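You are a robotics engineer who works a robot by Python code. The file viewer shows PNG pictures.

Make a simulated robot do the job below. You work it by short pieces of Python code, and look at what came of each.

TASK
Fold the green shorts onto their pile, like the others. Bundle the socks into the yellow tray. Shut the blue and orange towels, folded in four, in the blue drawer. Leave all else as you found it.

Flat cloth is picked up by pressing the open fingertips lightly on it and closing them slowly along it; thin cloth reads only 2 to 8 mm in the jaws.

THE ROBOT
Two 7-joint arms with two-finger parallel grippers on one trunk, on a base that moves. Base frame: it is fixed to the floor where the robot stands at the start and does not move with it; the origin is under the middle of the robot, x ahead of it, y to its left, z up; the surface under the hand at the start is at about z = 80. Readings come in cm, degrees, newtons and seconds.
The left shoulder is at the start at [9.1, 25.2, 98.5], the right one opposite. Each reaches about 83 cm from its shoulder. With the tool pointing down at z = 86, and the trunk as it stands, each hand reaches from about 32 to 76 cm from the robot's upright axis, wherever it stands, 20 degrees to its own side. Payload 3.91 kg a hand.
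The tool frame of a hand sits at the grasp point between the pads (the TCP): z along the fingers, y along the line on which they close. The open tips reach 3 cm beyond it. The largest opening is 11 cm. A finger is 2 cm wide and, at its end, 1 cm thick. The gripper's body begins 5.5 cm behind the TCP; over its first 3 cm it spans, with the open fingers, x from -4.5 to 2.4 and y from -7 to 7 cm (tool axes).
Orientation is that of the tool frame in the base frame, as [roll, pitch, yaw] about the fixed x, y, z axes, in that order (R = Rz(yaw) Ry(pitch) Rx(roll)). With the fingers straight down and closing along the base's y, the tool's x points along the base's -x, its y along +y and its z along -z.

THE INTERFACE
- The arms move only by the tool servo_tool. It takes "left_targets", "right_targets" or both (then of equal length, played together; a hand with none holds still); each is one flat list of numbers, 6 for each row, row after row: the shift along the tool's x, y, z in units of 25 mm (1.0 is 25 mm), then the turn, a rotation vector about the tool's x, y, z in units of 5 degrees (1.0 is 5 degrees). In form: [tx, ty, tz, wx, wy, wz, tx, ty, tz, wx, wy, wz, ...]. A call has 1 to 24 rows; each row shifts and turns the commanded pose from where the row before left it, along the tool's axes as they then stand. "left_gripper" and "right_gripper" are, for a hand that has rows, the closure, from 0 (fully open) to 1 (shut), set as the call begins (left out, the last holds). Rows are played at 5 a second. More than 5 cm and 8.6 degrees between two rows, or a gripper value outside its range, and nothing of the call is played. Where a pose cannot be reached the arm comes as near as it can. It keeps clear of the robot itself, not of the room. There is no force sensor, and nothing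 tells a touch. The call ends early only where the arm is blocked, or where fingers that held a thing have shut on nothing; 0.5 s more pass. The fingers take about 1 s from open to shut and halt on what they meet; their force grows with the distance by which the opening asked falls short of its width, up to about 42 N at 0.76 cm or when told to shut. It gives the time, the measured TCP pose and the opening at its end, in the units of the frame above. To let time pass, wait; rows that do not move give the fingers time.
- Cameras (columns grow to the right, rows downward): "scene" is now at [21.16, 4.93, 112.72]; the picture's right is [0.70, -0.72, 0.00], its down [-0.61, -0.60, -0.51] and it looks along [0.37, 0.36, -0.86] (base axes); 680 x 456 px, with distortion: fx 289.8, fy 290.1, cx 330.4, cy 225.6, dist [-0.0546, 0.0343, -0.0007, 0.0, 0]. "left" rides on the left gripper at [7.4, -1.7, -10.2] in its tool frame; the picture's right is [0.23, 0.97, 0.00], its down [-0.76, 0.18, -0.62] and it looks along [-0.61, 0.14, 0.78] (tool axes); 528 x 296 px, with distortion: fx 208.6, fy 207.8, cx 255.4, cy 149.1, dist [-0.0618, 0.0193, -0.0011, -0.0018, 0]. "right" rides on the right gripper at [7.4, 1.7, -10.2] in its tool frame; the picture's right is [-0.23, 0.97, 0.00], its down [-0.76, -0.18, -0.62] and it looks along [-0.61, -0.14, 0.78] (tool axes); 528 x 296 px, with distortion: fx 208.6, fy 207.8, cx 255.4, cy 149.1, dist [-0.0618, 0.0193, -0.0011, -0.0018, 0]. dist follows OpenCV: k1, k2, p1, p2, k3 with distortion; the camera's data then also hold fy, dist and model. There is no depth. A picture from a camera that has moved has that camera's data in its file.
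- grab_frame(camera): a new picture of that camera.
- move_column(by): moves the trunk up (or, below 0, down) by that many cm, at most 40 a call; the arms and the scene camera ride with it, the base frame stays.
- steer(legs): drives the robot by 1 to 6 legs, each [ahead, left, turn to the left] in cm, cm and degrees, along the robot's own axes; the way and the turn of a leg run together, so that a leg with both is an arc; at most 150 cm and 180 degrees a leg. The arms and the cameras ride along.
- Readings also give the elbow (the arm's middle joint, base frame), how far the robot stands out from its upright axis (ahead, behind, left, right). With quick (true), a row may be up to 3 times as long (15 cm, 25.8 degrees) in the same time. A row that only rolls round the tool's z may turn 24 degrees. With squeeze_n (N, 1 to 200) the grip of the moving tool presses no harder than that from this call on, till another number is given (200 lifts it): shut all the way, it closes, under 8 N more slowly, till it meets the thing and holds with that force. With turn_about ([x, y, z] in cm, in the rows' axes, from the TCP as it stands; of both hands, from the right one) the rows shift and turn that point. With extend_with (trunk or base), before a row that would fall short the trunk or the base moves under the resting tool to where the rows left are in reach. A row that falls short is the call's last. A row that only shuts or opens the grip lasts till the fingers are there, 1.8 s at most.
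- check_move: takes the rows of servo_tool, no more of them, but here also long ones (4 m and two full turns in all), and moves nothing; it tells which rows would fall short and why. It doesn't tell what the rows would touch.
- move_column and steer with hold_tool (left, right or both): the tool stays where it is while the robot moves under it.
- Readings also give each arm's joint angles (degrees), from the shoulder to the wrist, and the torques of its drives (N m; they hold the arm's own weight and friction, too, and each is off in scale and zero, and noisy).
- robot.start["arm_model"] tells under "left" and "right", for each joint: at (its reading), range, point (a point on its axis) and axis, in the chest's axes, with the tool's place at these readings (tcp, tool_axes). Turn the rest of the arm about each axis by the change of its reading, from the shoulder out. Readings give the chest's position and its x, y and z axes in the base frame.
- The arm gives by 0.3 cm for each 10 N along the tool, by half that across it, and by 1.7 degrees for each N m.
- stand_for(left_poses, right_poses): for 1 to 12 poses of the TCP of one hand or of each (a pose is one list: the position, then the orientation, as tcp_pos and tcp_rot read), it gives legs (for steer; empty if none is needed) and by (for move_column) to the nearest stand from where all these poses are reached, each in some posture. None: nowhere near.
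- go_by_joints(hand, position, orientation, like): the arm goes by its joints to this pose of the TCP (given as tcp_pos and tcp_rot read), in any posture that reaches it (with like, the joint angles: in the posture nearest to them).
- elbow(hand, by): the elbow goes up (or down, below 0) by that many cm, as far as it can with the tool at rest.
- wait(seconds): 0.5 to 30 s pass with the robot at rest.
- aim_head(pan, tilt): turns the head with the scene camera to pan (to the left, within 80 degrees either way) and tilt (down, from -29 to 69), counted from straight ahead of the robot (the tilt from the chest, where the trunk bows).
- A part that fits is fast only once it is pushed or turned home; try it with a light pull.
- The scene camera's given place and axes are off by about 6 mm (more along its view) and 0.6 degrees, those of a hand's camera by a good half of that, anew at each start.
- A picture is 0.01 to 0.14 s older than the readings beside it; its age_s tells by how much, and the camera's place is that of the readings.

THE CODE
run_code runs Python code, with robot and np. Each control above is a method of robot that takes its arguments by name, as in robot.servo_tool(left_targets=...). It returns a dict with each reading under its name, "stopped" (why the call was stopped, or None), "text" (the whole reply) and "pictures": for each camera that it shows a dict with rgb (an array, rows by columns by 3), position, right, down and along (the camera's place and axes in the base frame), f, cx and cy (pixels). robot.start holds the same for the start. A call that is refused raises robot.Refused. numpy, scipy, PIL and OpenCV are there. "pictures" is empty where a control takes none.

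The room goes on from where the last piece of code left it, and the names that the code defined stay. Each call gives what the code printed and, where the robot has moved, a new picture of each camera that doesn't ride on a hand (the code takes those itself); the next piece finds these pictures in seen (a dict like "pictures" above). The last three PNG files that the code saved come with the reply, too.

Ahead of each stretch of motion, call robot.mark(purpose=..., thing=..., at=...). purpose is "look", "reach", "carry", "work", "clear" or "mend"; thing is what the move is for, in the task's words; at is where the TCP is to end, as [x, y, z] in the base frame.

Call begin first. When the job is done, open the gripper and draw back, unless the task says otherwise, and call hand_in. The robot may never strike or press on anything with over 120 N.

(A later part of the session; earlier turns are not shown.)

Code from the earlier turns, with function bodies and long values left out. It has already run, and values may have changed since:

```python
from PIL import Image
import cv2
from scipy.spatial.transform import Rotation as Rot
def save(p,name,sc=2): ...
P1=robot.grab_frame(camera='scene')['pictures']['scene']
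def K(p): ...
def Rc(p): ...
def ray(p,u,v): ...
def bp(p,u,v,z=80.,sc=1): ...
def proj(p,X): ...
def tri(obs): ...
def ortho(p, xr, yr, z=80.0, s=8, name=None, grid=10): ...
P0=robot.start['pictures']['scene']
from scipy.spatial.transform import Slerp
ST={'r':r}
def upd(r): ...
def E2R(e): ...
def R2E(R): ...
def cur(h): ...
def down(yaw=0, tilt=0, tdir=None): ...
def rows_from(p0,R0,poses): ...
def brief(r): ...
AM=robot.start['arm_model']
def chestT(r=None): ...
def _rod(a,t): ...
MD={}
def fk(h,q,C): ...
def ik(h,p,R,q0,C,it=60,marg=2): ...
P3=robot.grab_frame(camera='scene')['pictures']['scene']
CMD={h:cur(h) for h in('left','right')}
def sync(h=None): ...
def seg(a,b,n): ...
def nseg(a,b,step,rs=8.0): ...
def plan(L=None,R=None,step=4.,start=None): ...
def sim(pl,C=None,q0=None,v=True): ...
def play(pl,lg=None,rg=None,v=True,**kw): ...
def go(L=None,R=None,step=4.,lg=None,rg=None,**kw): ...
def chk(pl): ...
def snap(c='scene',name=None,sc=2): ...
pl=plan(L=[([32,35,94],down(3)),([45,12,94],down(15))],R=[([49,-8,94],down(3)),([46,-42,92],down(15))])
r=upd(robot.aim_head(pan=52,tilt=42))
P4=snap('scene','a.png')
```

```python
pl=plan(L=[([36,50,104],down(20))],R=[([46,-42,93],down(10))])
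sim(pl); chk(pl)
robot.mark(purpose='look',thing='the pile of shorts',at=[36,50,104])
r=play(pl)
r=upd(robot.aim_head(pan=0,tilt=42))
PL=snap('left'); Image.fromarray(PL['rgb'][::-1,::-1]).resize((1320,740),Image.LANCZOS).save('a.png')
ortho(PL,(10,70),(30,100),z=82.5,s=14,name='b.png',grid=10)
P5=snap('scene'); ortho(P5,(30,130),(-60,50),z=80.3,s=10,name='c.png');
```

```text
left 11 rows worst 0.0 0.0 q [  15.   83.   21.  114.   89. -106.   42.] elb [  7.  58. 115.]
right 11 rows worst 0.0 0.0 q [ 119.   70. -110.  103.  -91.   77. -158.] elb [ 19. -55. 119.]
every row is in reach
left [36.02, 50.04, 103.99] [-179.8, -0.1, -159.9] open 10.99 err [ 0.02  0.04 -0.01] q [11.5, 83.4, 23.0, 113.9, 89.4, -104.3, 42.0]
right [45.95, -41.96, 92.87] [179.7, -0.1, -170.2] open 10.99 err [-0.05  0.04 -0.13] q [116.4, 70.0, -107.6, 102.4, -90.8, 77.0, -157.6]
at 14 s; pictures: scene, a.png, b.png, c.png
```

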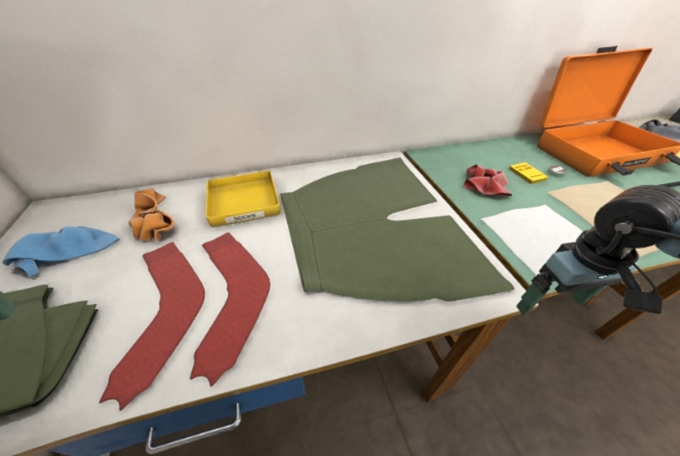

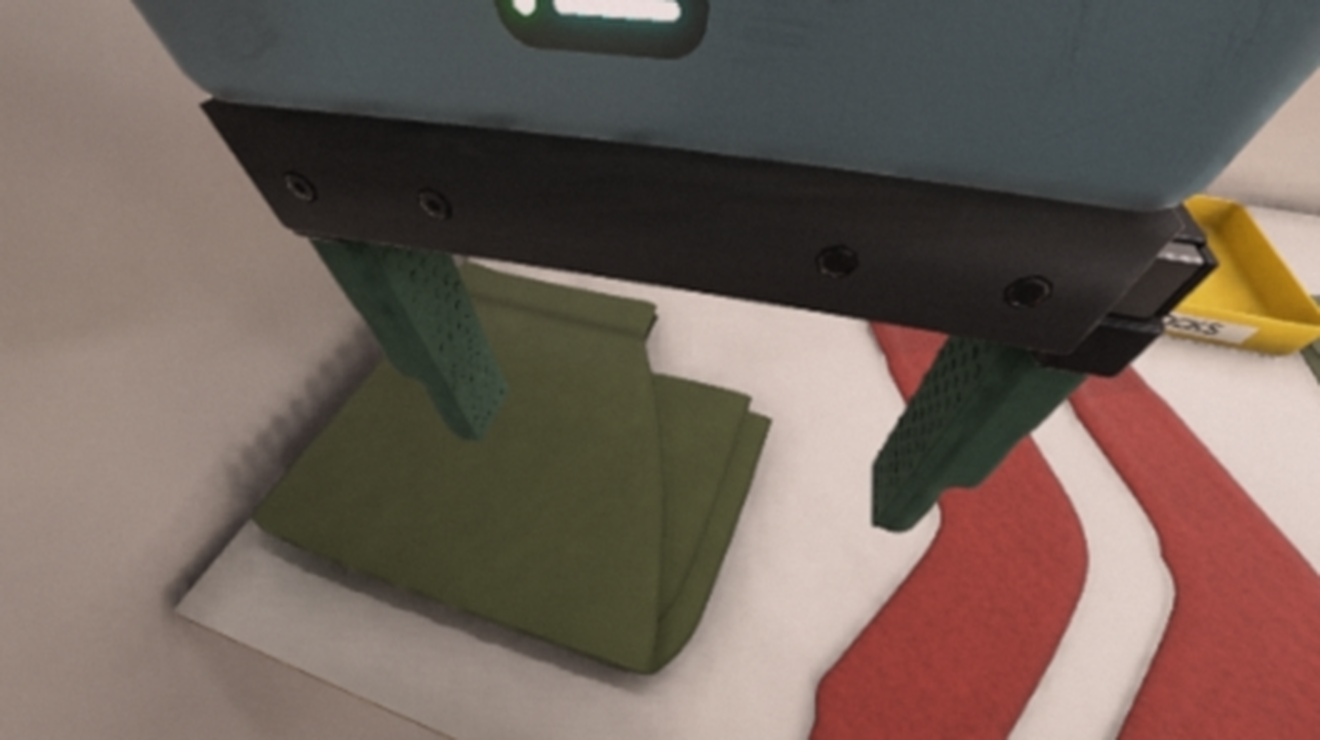

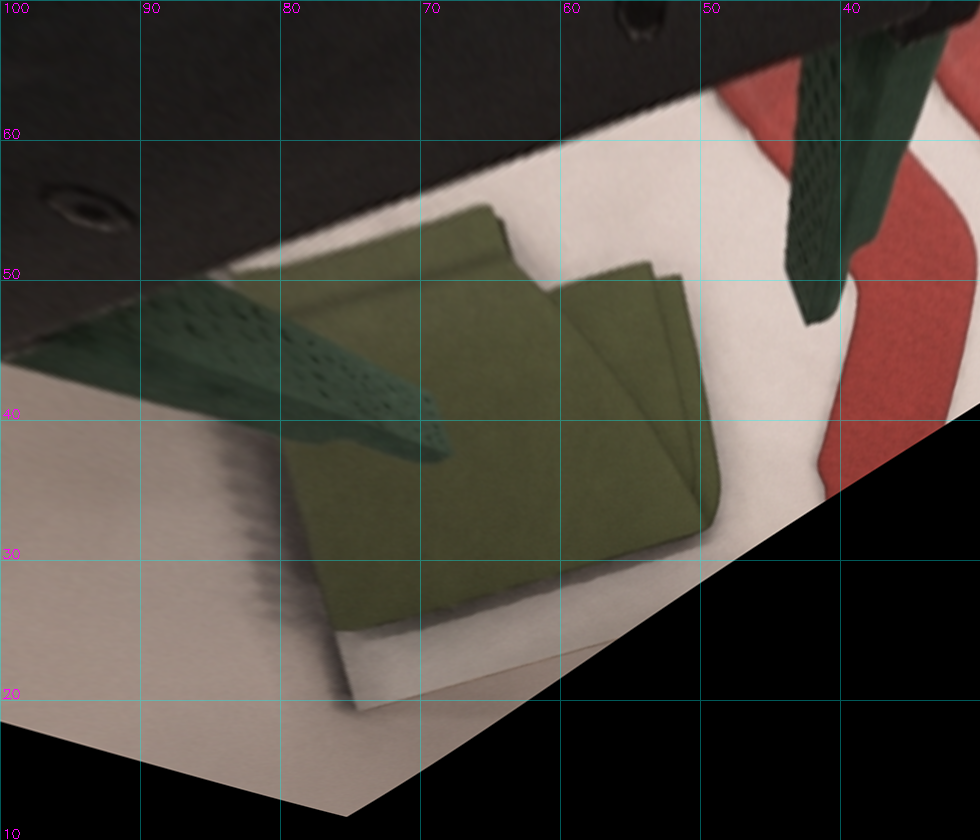

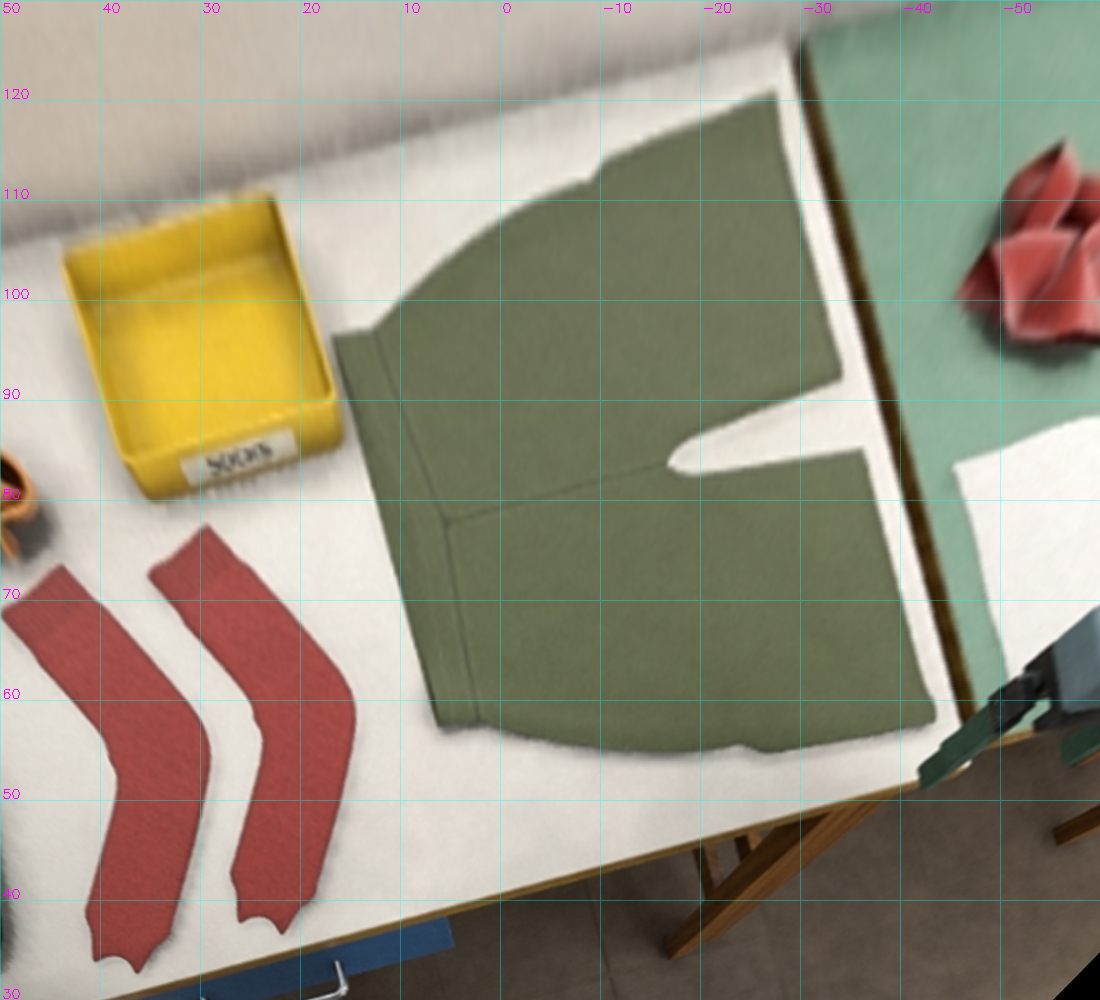

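```python
TH=15.5; cT,sT=np.cos(np.radians(TH)),np.sin(np.radians(TH)); D0=38.85
def T2B(X,Y=None,Z=None):
    if Y is None: X=np.asarray(X,float); X,Y,Z=X[...,0],X[...,1],X[...,2]
    return np.stack([(X+D0)*cT-Y*sT,(X+D0)*sT+Y*cT,Z+0*X],-1).astype(float)
def B2T(p):
    p=np.asarray(p,float); return np.stack([p[...,0]*cT+p[...,1]*sT-D0,-p[...,0]*sT+p[...,1]*cT,p[...,2]],-1)
def tp(p):
    q=dict(p); Rz=Rot.from_euler('z',-TH,degrees=True)
    q['position']=B2T(p['position'])
    for k in('right','down','along'): q[k]=Rz.apply(np.array(p[k]))
    return q
robot.mark(purpose='look',thing='the room under the table',at=[36,50,104])
r=upd(robot.aim_head(pan=0,tilt=66))
P6=snap('scene','a.png'); print(P6['position'],P6['along'])
ortho(tp(P5),(-10,80),(-70,75),z=80.2,s=9,name='b.png')
ortho(tp(P6),(-50,40),(-70,75),z=0,s=9,name='c.png');
```

```text
[ 15.04   0.   133.41] [ 0.41  0.   -0.91]
at 15 s; pictures: scene, a.png, b.png, c.png
```

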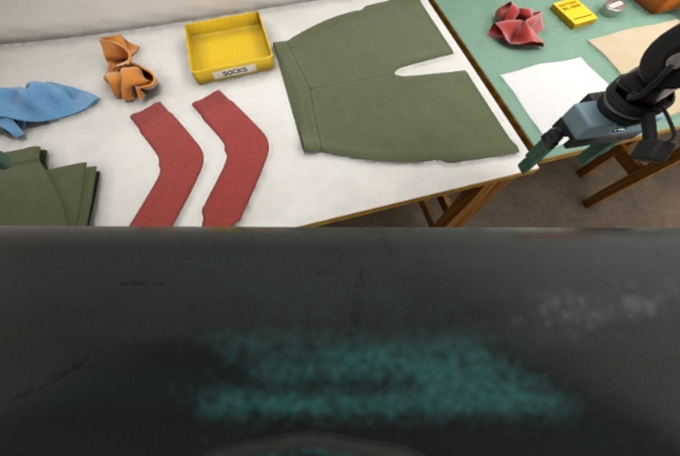

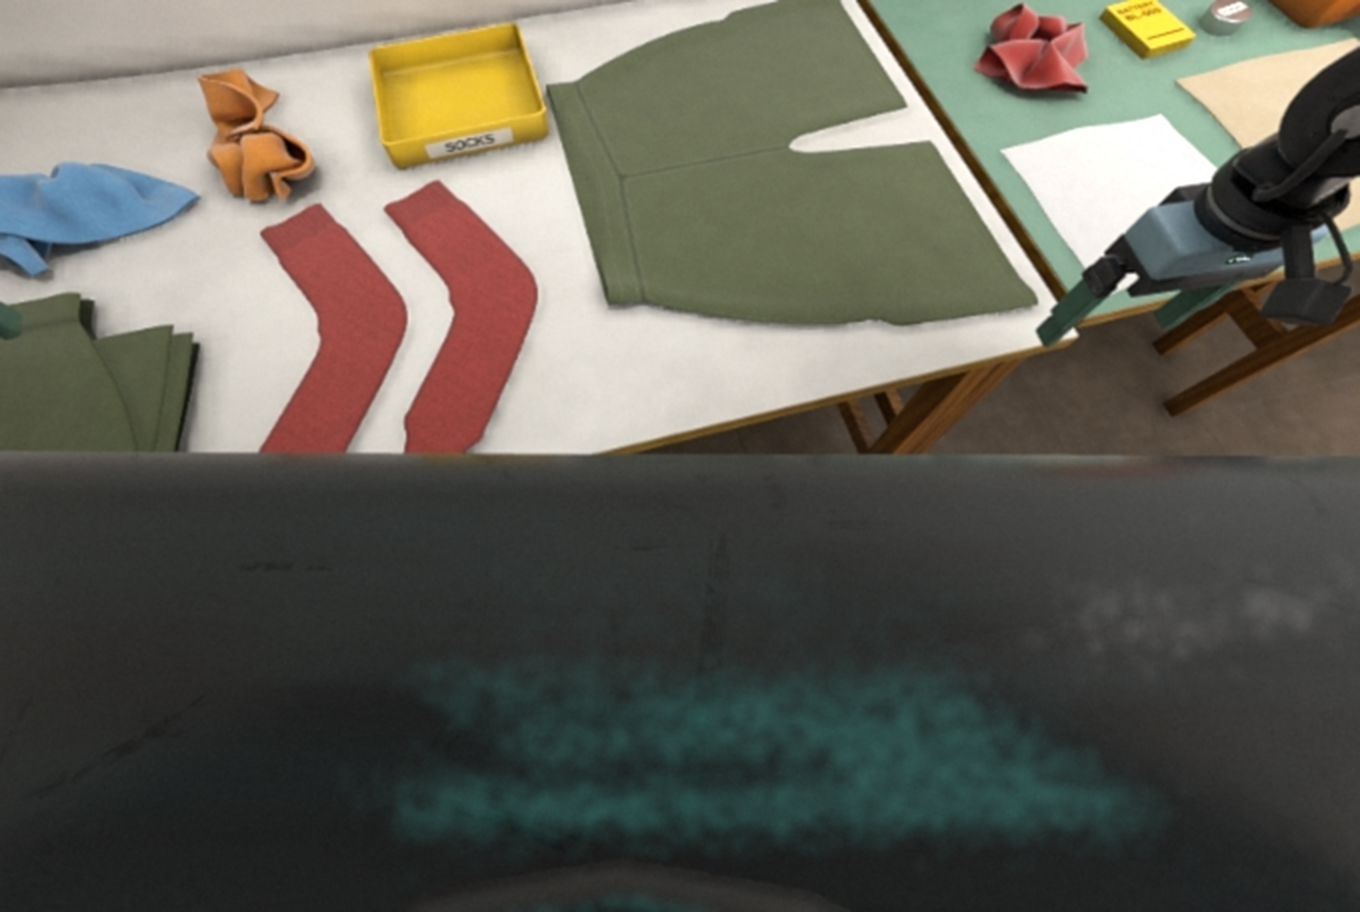

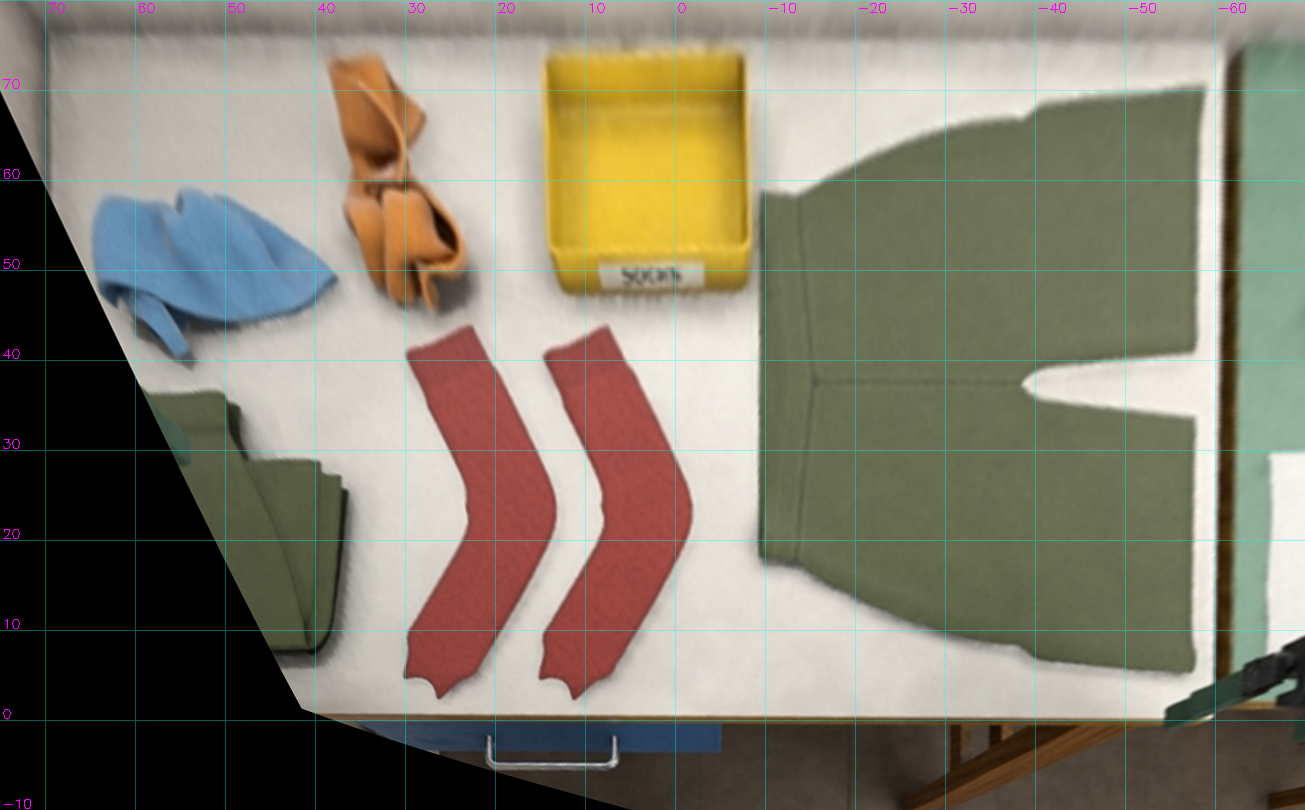

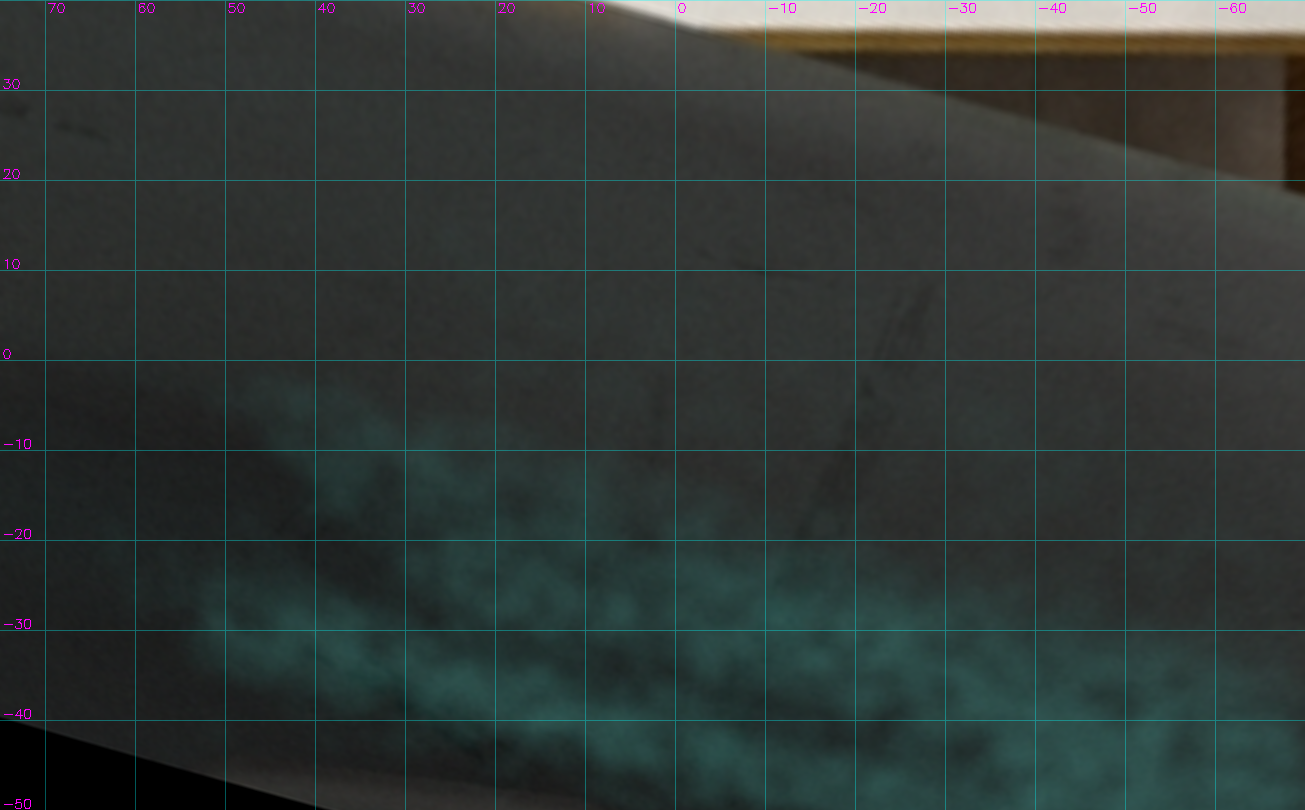

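```python
print('leg foot',B2T(bp(P5,430,400,0)),B2T(bp(P5,424,392,0)))
def D(yaw=0,tilt=0,tdir=None): return down(yaw+TH,tilt,None if tdir is None else tdir+TH)
def pz(X,Y,Z,R): return [float(v) for v in list(T2B(X,Y,Z))+list(R2E(R))]
for tl in(0,25,45):
    s=robot.stand_for(right_poses=[pz(68,-53,83,D(0,tl))]); print(tl,s['text'])
    s=robot.stand_for(left_poses=[pz(57,-13,83,D(0,tl))],right_poses=[pz(68,-53,83,D(0,tl))]); print(tl,s['text'])
    s=robot.stand_for(left_poses=[pz(38,-13,83,D(0,tl))],right_poses=[pz(38,-53,83,D(0,tl))]); print(tl,s['text'])
for yaw in(-70,-90,-110):
    pl=plan(L=[([38,42,100],down(yaw,0))]); sim(pl); chk(pl)
```

```text
leg foot [  5.74 -56.49   0.  ] [  9.28 -55.57   0.  ]
0 legs: None
by: None
0 legs: None
by: None
0 legs: [[30.0, 0.0, 0.0]]
by: -10.0
25 legs: [[30.0, -22.5, 0.0], [0.0, 0.0, 60.0]]
by: -10.0
25 legs: [[37.5, -7.5, 0.0], [0.0, 0.0, 15.0]]
by: -10.0
25 legs: [[22.5, -7.5, 0.0]]
by: -10.0
45 legs: [[37.5, -7.5, 0.0], [0.0, 0.0, 15.0]]
by: -10.0
45 legs: [[37.5, -7.5, 0.0], [0.0, 0.0, 15.0]]
by: -10.0
45 legs: [[15.0, -7.5, 0.0]]
by: -20.0
left 12 rows worst 0.0 0.0 q [ -5. 106.  19. 120.  98. -76. -34.] elb [ 12.  57. 126.]
every row is in reach
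left 14 rows worst 0.0 0.0 q [ -5. 105.  19. 120.  98. -76. -54.] elb [ 12.  57. 126.]
every row is in reach
left 17 rows worst 0.0 0.0 q [ -6. 105.  20. 120.  98. -76. -74.] elb [ 12.  57. 126.]
every row is in reach
at 15 s; pictures: scene
```

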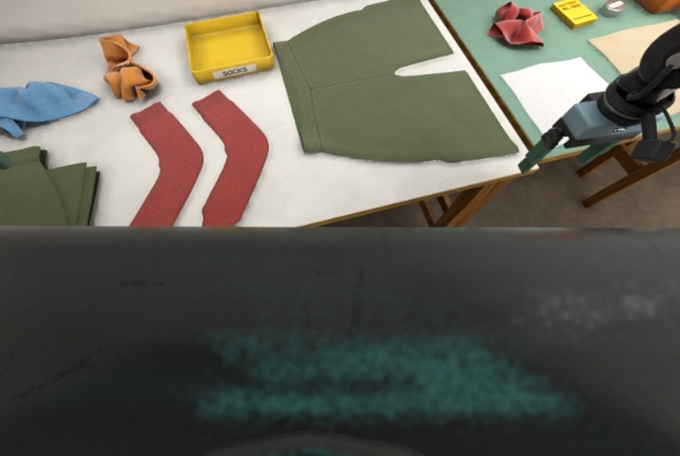

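```python
pl=plan(L=[([28,40,101],down(-100,22))]); sim(pl); chk(pl)
robot.mark(purpose='look',thing='the room under the table',at=[28,40,101])
r=play(pl)
r=upd(robot.aim_head(pan=0,tilt=45))
def flip(p,name,sc=2.5): Image.fromarray(p['rgb'][::-1,::-1]).resize((int(528*sc),int(296*sc)),Image.LANCZOS).save(name)
PB=snap('left'); flip(PB,'a.png'); print(PB['position'],PB['along'])
```

```text
left 16 rows worst 0.0 0.0 q [   6.   61.   35.  130.  101. -113.  -66.] elb [  3.  55. 104.]
every row is in reach
left [28.07, 39.98, 101.02] [180.0, 21.8, 80.2] open 10.99 err [ 0.07 -0.02  0.02] q [-9.2, 69.1, 43.0, 129.9, 103.9, -102.1, -68.0]
[ 28.21  50.72 107.74] [-0.   -0.86 -0.5 ]
at 20 s; pictures: scene, a.png
```

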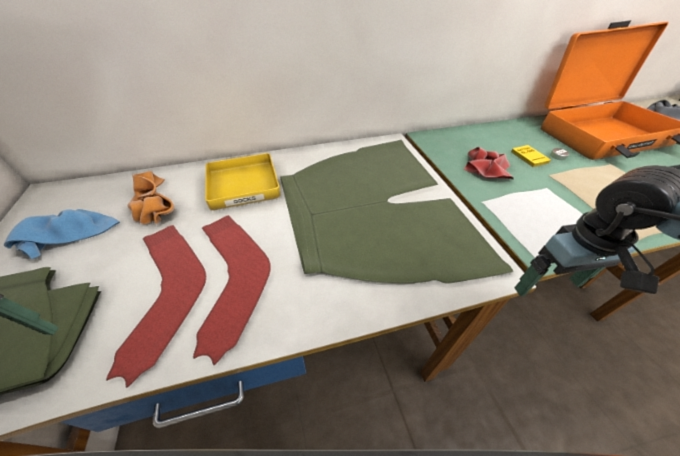

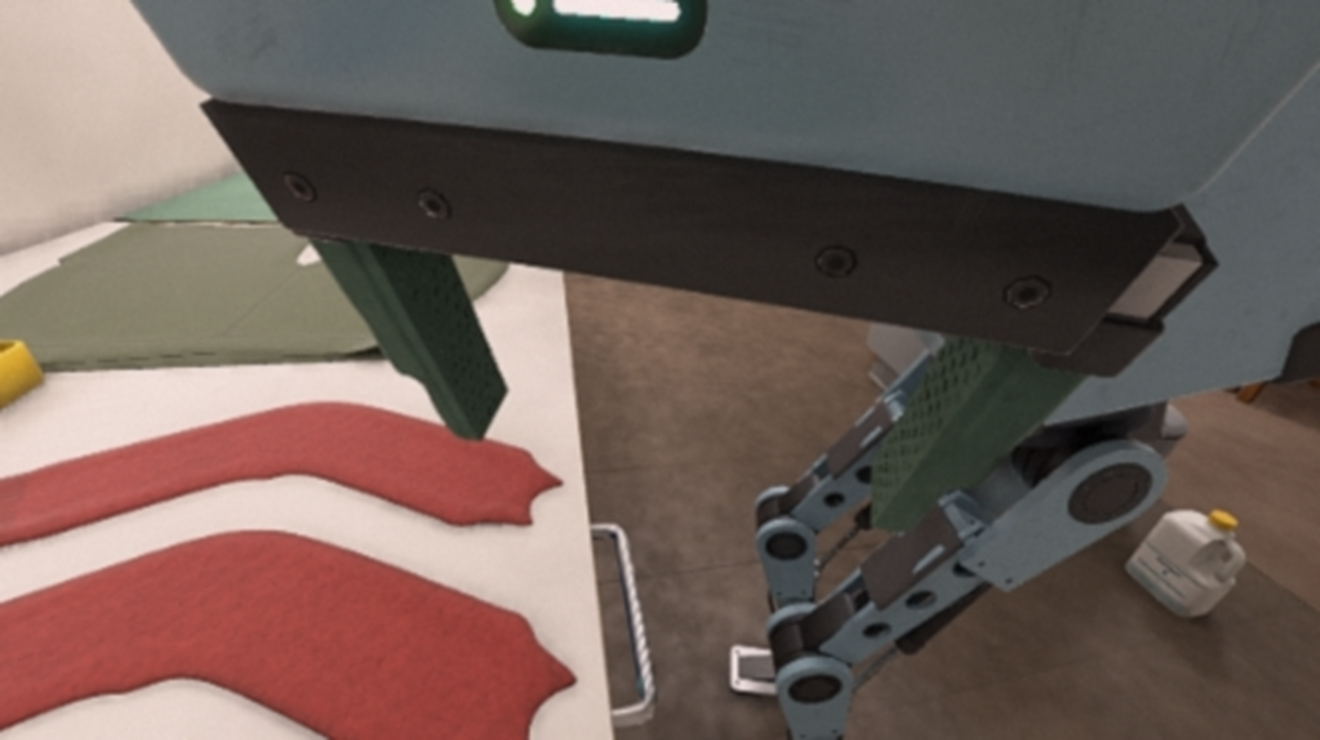

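```python
def uf(u,v,sc=2.5): return 527-((u+.5)/sc-.5),295-((v+.5)/sc-.5)
def onY(p,u,v,y):
    d=ray(p,u,v);o=np.array(p['position']); return o+d*(y-o[1])/d[1]
for n,(u,v),y in[('kneeL',(815,688),14),('kneeL front',(772,650),12),('kneeR',(785,545),-7),('hip',(1110,492),16),('belly',(1050,420),12)]: print(n,onY(PB,*uf(u,v),y))
print('toe',bp(PB,*uf(732,670),2)); j=bp(PB,*uf(1175,595),0); print('jug',j,B2T(j)); print('chair',B2T(bp(PB,*uf(1245,400),0)))
# table height from two views
o=tri([(P5,*proj(P5,T2B(2.3,11.3,80.2))),(P1,*proj(P5,T2B(2.3,11.3,80.2)))]) if 0 else None
P7=snap('scene')
import itertools
def ncc(z,a,b,xr,yr):
    A=cv2.cvtColor(ortho(tp(a),xr,yr,z=z,s=5,grid=0),cv2.COLOR_RGB2GRAY).astype(float);Bm=cv2.cvtColor(ortho(tp(b),xr,yr,z=z,s=5,grid=0),cv2.COLOR_RGB2GRAY).astype(float)
    return np.corrcoef(A.ravel(),Bm.ravel())[0,1]
for z in(79,79.5,80,80.5,81,81.5): print(z,round(ncc(z,P5,P0,(8,45),(-4,30)),3),round(ncc(z,P5,P1,(15,45),(-4,32)),3),round(ncc(z,P5,PB,(1,18),(3,30)),3))
ortho(tp(PB),(-110,20),(-70,60),z=0,s=7,name='a.png');
```

```text
kneeL [ 6.78 14.   40.43]
kneeL front [12.95 12.   44.83]
kneeR [ 8.6  -7.   43.04]
hip [-10.74  16.    78.94]
belly [-5.5  12.   83.33]
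toe [11.35 -9.23  2.  ]
jug [-108.16  -39.43    0.  ] [-153.61   -9.09    0.  ]
chair [-305.89  -85.75    0.  ]
79 0.859 0.822 0.524
79.5 0.862 0.826 0.6
80 0.858 0.832 0.632
80.5 0.841 0.836 0.54
81 0.805 0.839 0.388
81.5 0.769 0.841 0.247
at 20 s; pictures: a.png
```

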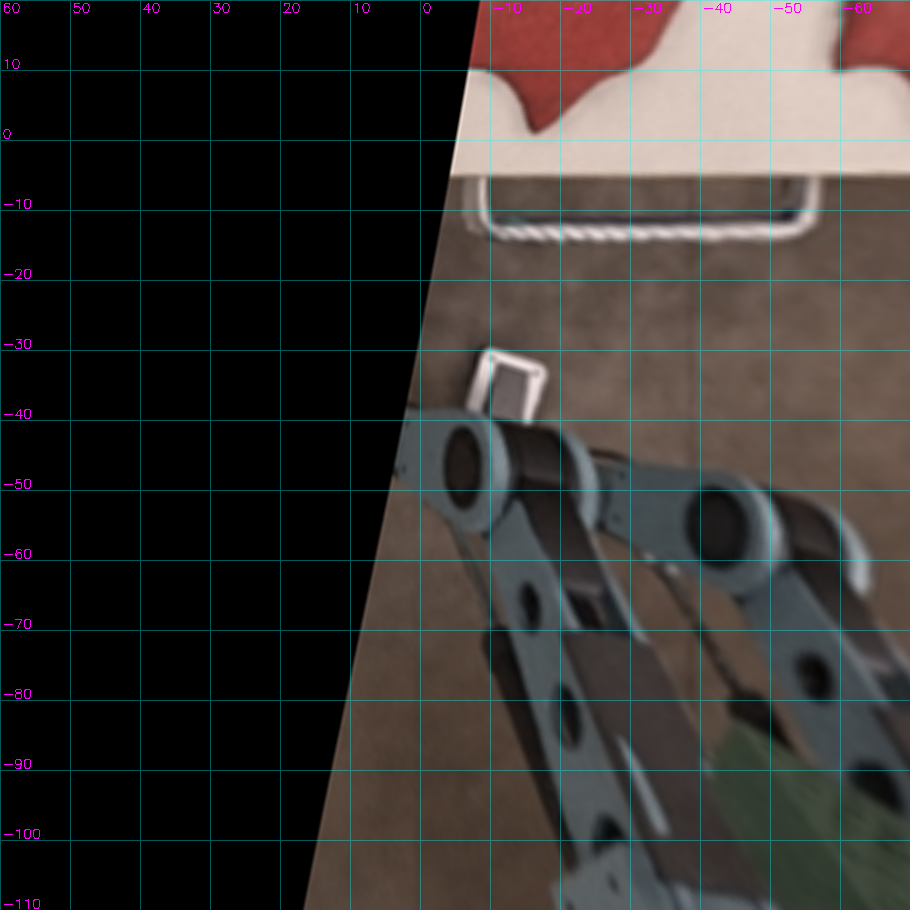

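```python
def chest_at(X,Y,hd,col):
    # col: 0 = start height
    x=np.interp(col,[0,20],[7.62,3.35]); z=np.interp(col,[0,20],[99.69,119.13]); b=np.interp(col,[0,20],[36.55,21.72])
    Rz=Rot.from_euler('z',hd+TH,degrees=True); T=np.eye(4); T[:3,:3]=(Rz*Rot.from_euler('y',b,degrees=True)).as_matrix(); T[:3,3]=T2B(X,Y,0.)+Rz.apply([x,0,z]); return T
def W(X,Y,Z,R=None): return (T2B(float(X),float(Y),float(Z)),R)
pl=plan(L=[([44,20,106],down(0,25))],R=[([48,-25,106],down(0,25))]); q=sim(pl); chk(pl)
C=chest_at(-10,-30,0,10)
st={'left':W(34,-10,96,D(0,25)),'right':W(38,-55,96,D(0,25))}
for tl in(25,30,35):
    p2=plan(L=[W(57,-14,83,D(0,tl))],R=[W(68,-53.5,83,D(0,tl))],start=st); q2=sim(p2,C,q)
st={h:p2[h][-1] for h in p2}
p3=plan(L=[W(48,-14,95,D(0,15))],R=[W(50,-53.5,103,D(0,15))],start=st); q3=sim(p3,C,q2)
C=chest_at(-32,-30,0,10)
st={'left':W(26,-14,95,D(0,15)),'right':W(28,-53.5,103,D(0,15))}
p4=plan(L=[W(19,-14,85,D(0,-15))],R=[W(8,-53.5,85,D(0,-15))],start=st); q4=sim(p4,C,q3)
```

```text
left 13 rows worst 0.0 0.0 q [-20. 140.  44. 132.  84. -56.  86.] elb [ 24.  45. 137.]
right 13 rows worst 0.0 0.0 q [ 127.   58.  -99.  124. -104.   79. -112.] elb [ 25. -52. 123.]
every row is in reach
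left 9 rows worst 2.52 5.8 q [-64. 145.  80.  88.  65. -59.  61.] elb [ 59.  29. 106.]
right 9 rows worst 0.02 0.0 q [ 113.   13.  -94.   31.  -97.   58. -159.] elb [ 82. -39. 105.]
left 9 rows worst 2.08 4.6 q [-64. 145.  79.  90.  59. -58.  66.] elb [ 59.  29. 106.]
right 9 rows worst 0.01 0.0 q [ 113.   18.  -96.   42. -102.   53. -151.] elb [ 83. -42. 105.]
left 9 rows worst 1.71 3.7 q [-64. 145.  78.  92.  53. -56.  71.] elb [ 59.  29. 106.]
right 9 rows worst 0.01 0.0 q [ 113.   22.  -97.   49. -109.   49. -143.] elb [ 83. -44. 104.]
left 7 rows worst 1.18 2.8 q [-55. 145.  90.  97.  82. -86.  62.] elb [ 59.  29. 112.]
right 7 rows worst 0.01 0.0 q [ 136.   41.  -92.   90.  -89.   89. -131.] elb [ 80. -55. 116.]
left 7 rows worst 0.96 2.6 q [-64. 145.  86.  93. 100. -90.  58.] elb [ 38.  23. 107.]
right 7 rows worst 0.0 0.0 q [ 120.   53. -101.  118.  -80.   87. -116.] elb [ 57. -67. 108.]
at 20 s; pictures: scene
```

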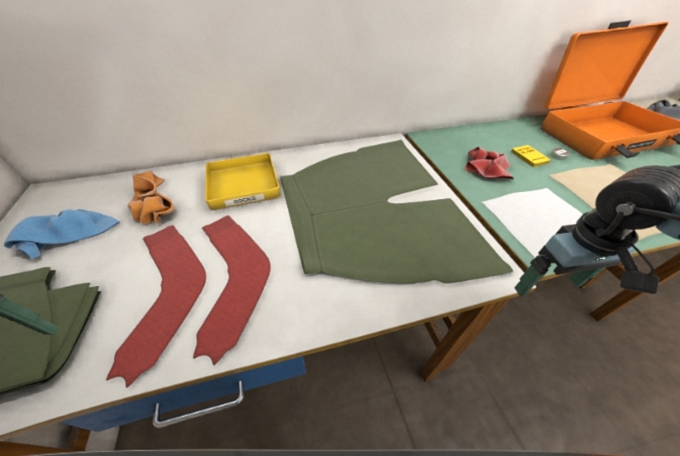

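```python
qL,e,er,pts=ik('left',np.array([46,20,104.]),down(0,25),[115,50,-95,115,80,-85,70],chestT()); print(qL,e,er,pts[3])
def gbj(h,p,R,like=None):
    a=dict(hand=h,position=[float(v) for v in p],orientation=[float(v) for v in R2E(R)])
    if like is not None: a['like']=[float(v) for v in like]
    r=upd(robot.go_by_joints(**a)); sync(h); return r
robot.mark(purpose='reach',thing='the green shorts',at=[float(v) for v in T2B(57.,-14.,83.)])
r=gbj('left',[46,20,104.],down(0,25),qL); brief(r)
r=go(R=[([48,-25,104],down(0,25))],rg=0.5)
r=upd(robot.steer(legs=[[20.8,-27.5,15.5]])); sync(); brief(r); print(r['text'][:200])
def base():
    x,y,h=ST['r']['robot x, y, heading']; return np.r_[B2T([x,y,0])[:2],h-TH]
print(base())
```

```text
[118.9   51.16 -93.15 128.03  70.83 -83.7   78.24] 0.00783089651545987 0.009305303558428426 [ 27.99  49.22 121.38]
t 25.4 stopped None
  left [45.97, 19.95, 103.99] [-179.8, 25.0, -179.9] open 10.99 q [116.0, 51.2, -89.7, 128.1, 70.2, -85.6, 77.7] elb [28.1, 49.31, 120.29]
  right [45.91, -41.95, 92.93] [179.8, 0.0, -170.3] open 10.99 q [116.6, 70.1, -107.5, 102.6, -90.9, 77.1, -157.4] elb [19.01, -55.5, 118.81]
  base [-0.15, -0.1, 0.1] chest [3.13, -0.01, 119.23] [0.9299, 0.0, -0.3679] travel [-44.4, 7.1] out [51.0, 28.0, 56.0, 62.0]
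right [47.9, -24.96, 104.01] [179.8, 24.7, 179.7] open 5.54 err [-0.1   0.04  0.01] q [126.1, 57.8, -101.8, 124.7, -106.4, 76.5, -110.4]
t 30.1 stopped None
  left [63.34, 7.07, 103.97] [-179.7, 25.0, -165.0] open 10.99 q [115.9, 51.3, -89.6, 128.1, 70.1, -85.4, 77.5] elb [38.5, 30.7, 120.31]
  right [76.83, -35.9, 104.0] [179.7, 25.1, -165.2] open 5.54 q [125.9, 58.0, -101.8, 124.9, -106.8, 76.2, -110.3] elb [61.4, -68.01, 122.9]
  base [24.47, -24.56, 15.2] chest [27.1, -23.32, 119.24] [0.8989, 0.2399, -0.3667] travel [-44.4, 7.0] out [50.0, 28.0, 56.0, 58.0]
time: 30.1
left_tcp_pos: [63.34, 7.07, 103.97]
left_tcp_rot: [-179.7, 25.0, -165.0]
left_opening: 10.99
left_joint angles: [115.9, 51.3, -89.6, 128.1, 70.1, -85.4, 77.5]
left_joint torques: [13.5, -1.
[-21.83 -30.21  -0.3 ]
at 30 s; pictures: scene
```

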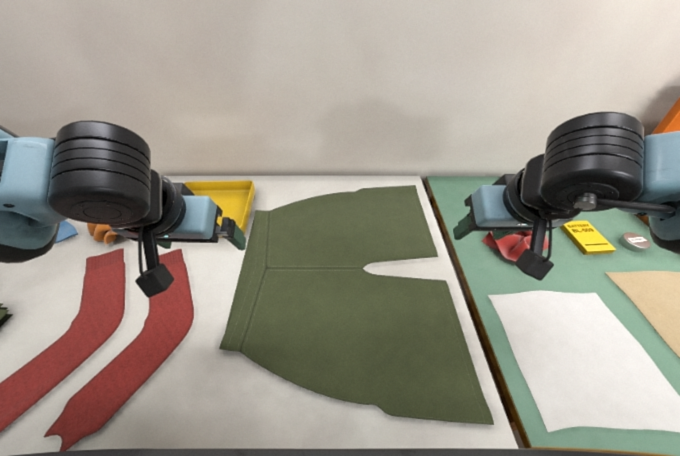

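```python
P8=seen['scene']; ortho(tp(P8),(-5,80),(-70,15),z=80.2,s=11,name='a.png')
robot.mark(purpose='reach',thing='the green shorts',at=[float(v) for v in T2B(57.,-14.,83.)])
r=upd(robot.move_column(by=-10)); sync(); brief(r)
r=upd(robot.steer(legs=[[11,0,0]])); sync(); brief(r); print(base())
print(B2T(cur('left')[0]),B2T(cur('right')[0]))
```

```text
t 32.0 stopped None
  left [63.42, 6.94, 94.09] [-179.9, 24.8, -165.2] open 10.99 q [95.5, 45.7, -54.0, 132.8, 62.2, -108.1, 71.5] elb [41.59, 29.41, 98.81]
  right [76.93, -36.01, 94.07] [179.6, 25.0, -165.2] open 5.54 q [104.7, 58.0, -64.6, 129.8, -112.7, 94.4, -113.8] elb [63.61, -67.61, 103.69]
  base [24.5, -24.59, 15.2] chest [29.68, -22.78, 109.1] [0.8273, 0.2211, -0.5164] travel [-34.4, 17.0] out [50.0, 31.0, 55.0, 59.0]
t 33.7 stopped None
  left [73.89, 9.75, 94.01] [-179.9, 24.9, -165.2] open 10.99 q [95.4, 45.8, -54.2, 132.9, 61.9, -107.9, 71.5] elb [51.98, 32.21, 98.81]
  right [87.37, -33.19, 93.99] [179.6, 25.0, -165.2] open 5.54 q [104.7, 58.0, -64.7, 129.8, -112.8, 94.4, -113.8] elb [74.09, -64.69, 103.68]
  base [34.51, -21.3, 15.0] chest [40.09, -20.01, 109.08] [0.8275, 0.2212, -0.5161] travel [-34.4, 17.0] out [50.0, 31.0, 55.0, 59.0]
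[-11.29 -29.75  -0.5 ]
[ 34.96 -10.35  94.01] [ 36.47 -55.33  93.99]
at 34 s; pictures: scene, a.png
```

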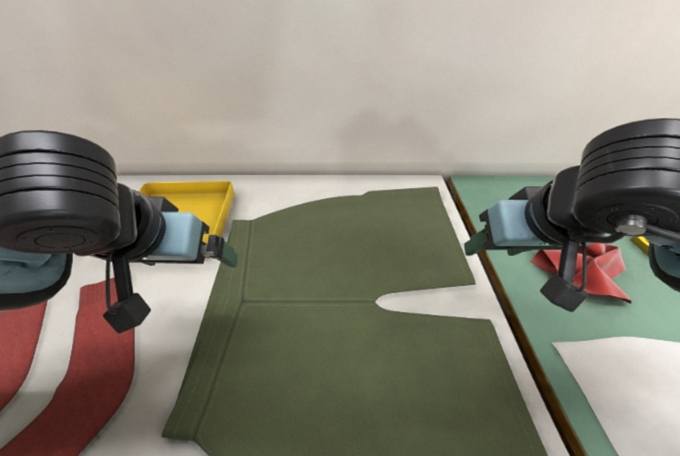

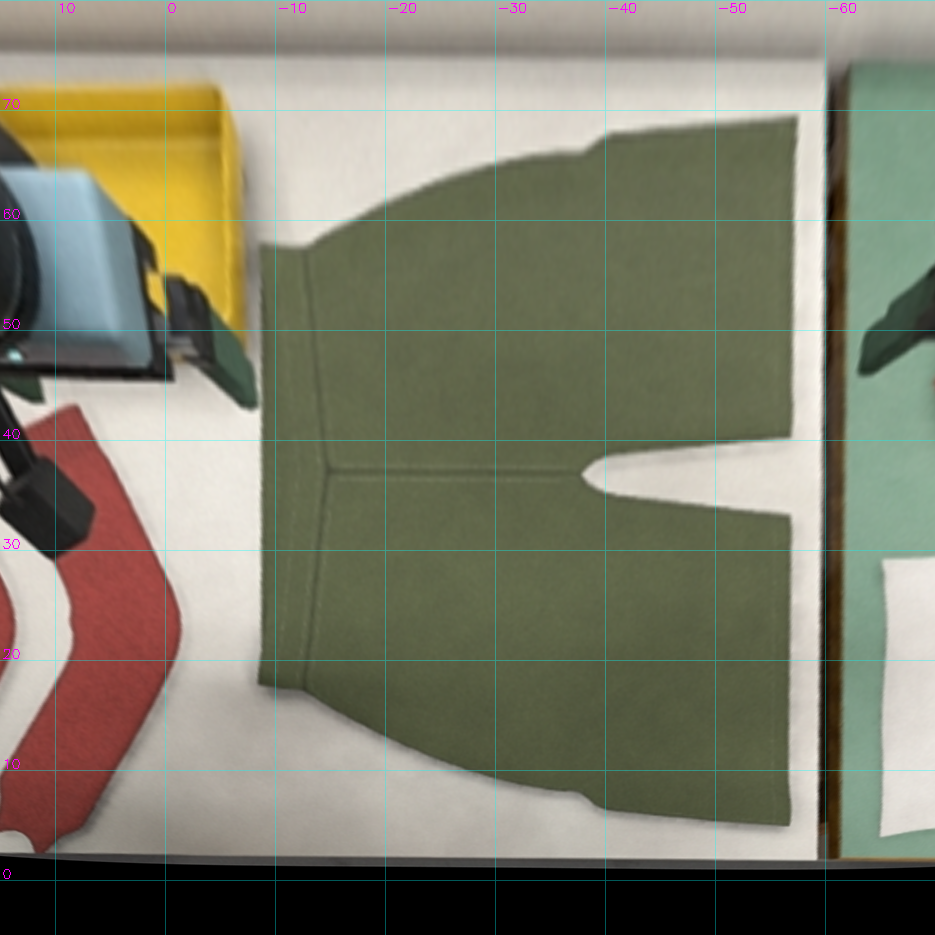

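```python
def TIP(X,Y,Z,R): return (T2B(float(X),float(Y),float(Z))-3*R.apply([0,0,1.]),R)
def tipT(h): p,R=cur(h); return B2T(p+3*R.apply([0,0,1.]))
def mark(purpose,thing,w): robot.mark(purpose=purpose,thing=thing,at=[round(float(v),1) for v in (w[0] if isinstance(w,tuple) else w)])
def clo(op): return float(np.clip(1-op/11.,0,1))
RL=D(0,20); RR=D(0,33)
pl=plan(L=[TIP(52,-13,88,RL),TIP(56,-13,82.5,RL)],R=[TIP(62,-53,88,RR),TIP(67.3,-52.8,82.5,RR)]); sim(pl); chk(pl)
print('tray top',[tri([(P5,209,178),(P0,436,0)])[0]])
save(seen['scene'],'a.png')
```

```text
left 9 rows worst 0.0 0.0 q [ 99.  26. -62.  80.  52. -89.  45.] elb [60. 24. 98.]
right 9 rows worst 0.01 0.0 q [ 106.   22.  -71.   54. -126.   64. -148.] elb [ 81. -45. 101.]
every row is in reach
tray top [array([108.66,  47.31,  77.7 ])]
at 34 s; pictures: scene, a.png
```

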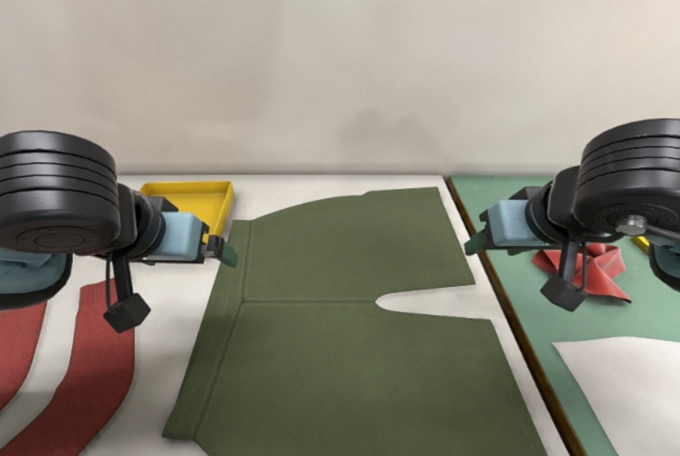

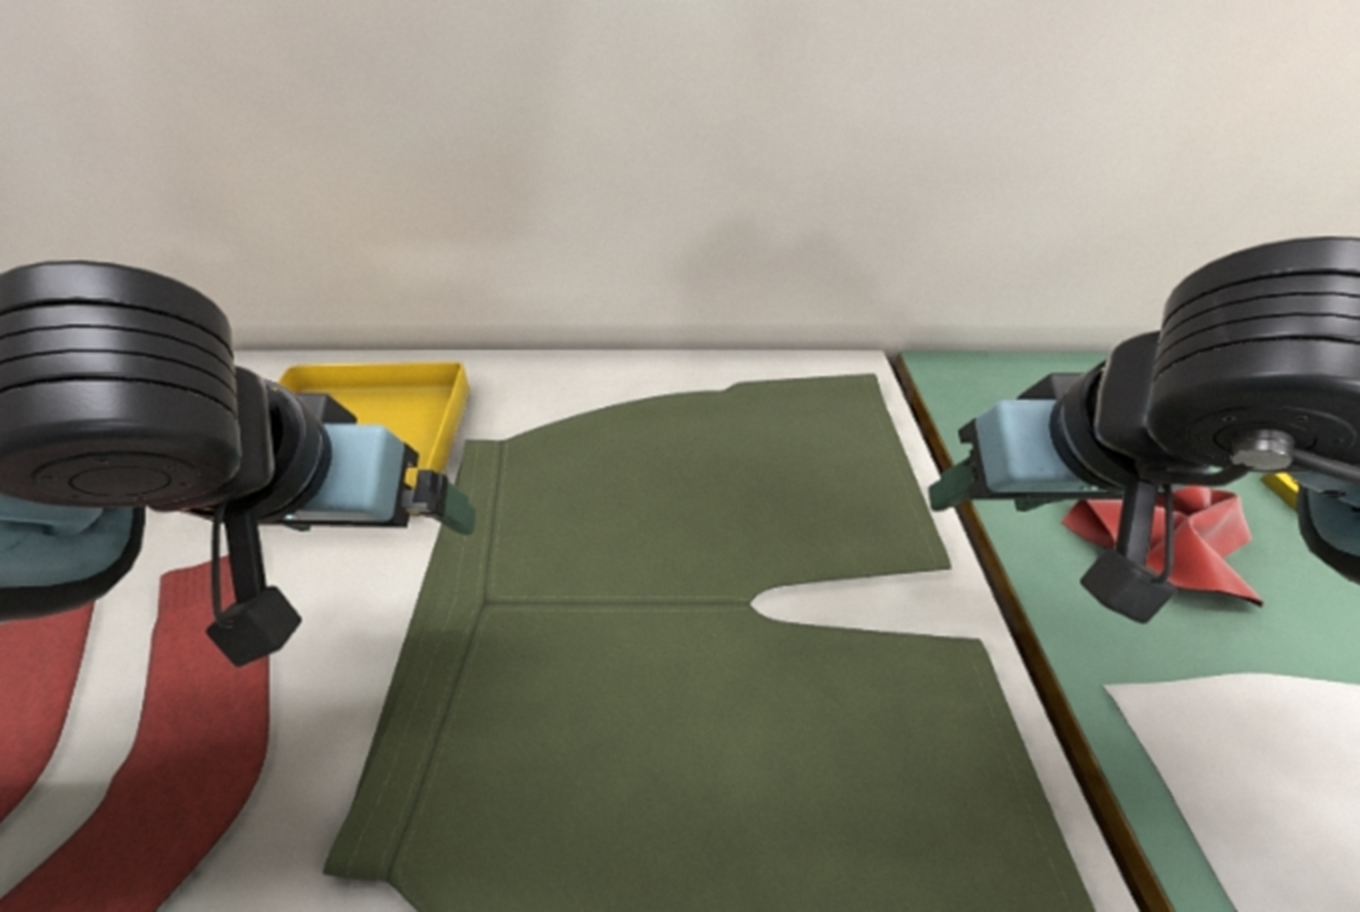

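```python
mark('reach','the green shorts',pl['right'][-1])
r=play(pl,lg=.5,rg=.5)
def hands():
    a=snap('left');b=snap('right')
    im=np.vstack([a['rgb'][::-1,::-1],b['rgb'][::-1,::-1]]); Image.fromarray(im).resize((1056,1184),Image.LANCZOS).save('h.png'); return a,b
a,b=hands()
print(tipT('left'),tipT('right'))
print(r['left_joint torques'],r['right_joint torques'])
```

```text
left [93.9, 12.57, 85.26] [180.0, 20.1, -164.6] open 5.45 err [ 0.01  0.02 -0.06] q [101.5, 27.4, -67.0, 80.1, 55.5, -86.2, 47.1]
right [114.92, -23.03, 84.97] [-180.0, 32.8, -164.5] open 5.54 err [ 0.09 -0.08 -0.05] q [106.2, 21.6, -71.2, 53.4, -125.8, 63.5, -147.7]
[ 56.03 -12.98  82.44] [ 67.36 -52.9   82.45]
[19.02, 0.5, 7.75, 2.83, -0.3, 0.43, 0.09] [28.41, 0.83, 6.44, 3.78, -0.59, -0.62, 0.08]
at 36 s; pictures: scene, h.png
```

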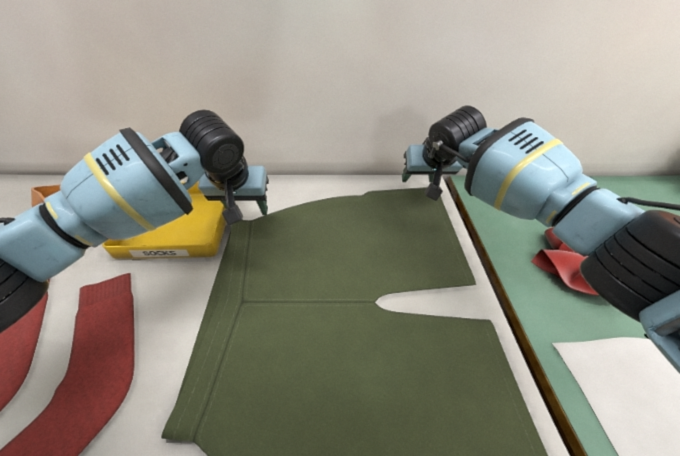

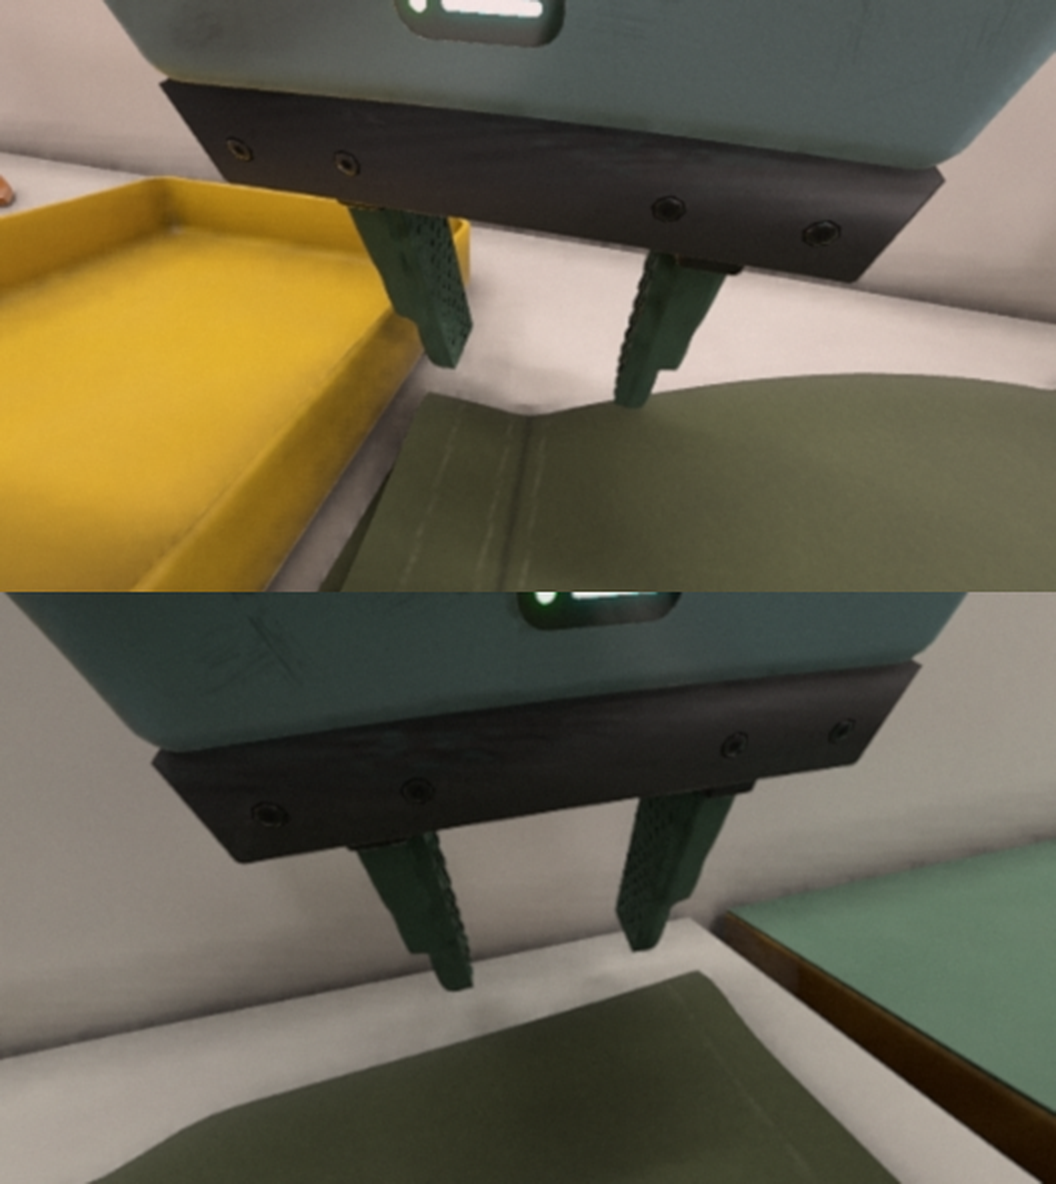

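```python
for z in(80,80.5):
    print(z,'L corner',B2T(bp(a,*uf(428,393,2),z)),'R corner',B2T(bp(b,*uf(700,971-592,2),z)),'table corner',B2T(bp(b,*uf(690,917-592,2),z)))
def Fz(h,r,r0):
    x,_,pts,axs=fk(h,r[h+'_joint angles'],chestT(r)); J=np.cross(axs,x-pts)/100
    dt=np.array(r[h+'_joint torques'])-np.array(r0[h+'_joint torques'])
    return -np.linalg.lstsq(J,dt,rcond=None)[0]
r0=ST['r']
for z in(81.2,80.7,80.3):
    r=go(L=[TIP(55.8,-13,z-.15,RL)],R=[TIP(67.3,-52.8,z,RR)],step=1,v=False)
    print(z,[ (tipT(h).round(2),(np.array(r[h+'_tcp_pos'])-CMD[h][0]).round(2),Fz(h,r,r0).round(1)) for h in('left','right')])
a,b=hands()
```

```text
80 L corner [55.36 -8.76 80.  ] R corner [ 67.26 -58.86  80.  ] table corner [ 71.94 -61.05  80.  ]
80.5 L corner [54.92 -9.01 80.5 ] R corner [ 66.56 -58.45  80.5 ] table corner [ 71.   -60.53  80.5 ]
81.2 [(array([ 55.86, -13.01,  80.98]), array([ 0.05,  0.01, -0.07]), array([ 0.5,  0.1, -0.6])), (array([ 67.33, -52.88,  81.14]), array([ 0.05, -0.07, -0.06]), array([-0.4,  0.4, -0.2]))]
80.7 [(array([ 55.88, -12.95,  80.49]), array([ 0.06,  0.07, -0.06]), array([-1.3,  1. ,  0.8])), (array([ 67.35, -52.9 ,  80.63]), array([ 0.07, -0.08, -0.07]), array([ 0.6,  0.6, -0.5]))]
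80.3 [(array([ 55.81, -12.97,  80.25]), array([-0.01,  0.03,  0.09]), array([-0.9,  0.9,  2.5])), (array([ 67.32, -52.89,  80.44]), array([ 0.03, -0.08,  0.13]), array([-0.8, -0.7,  4. ]))]
at 38 s; pictures: scene, h.png
```

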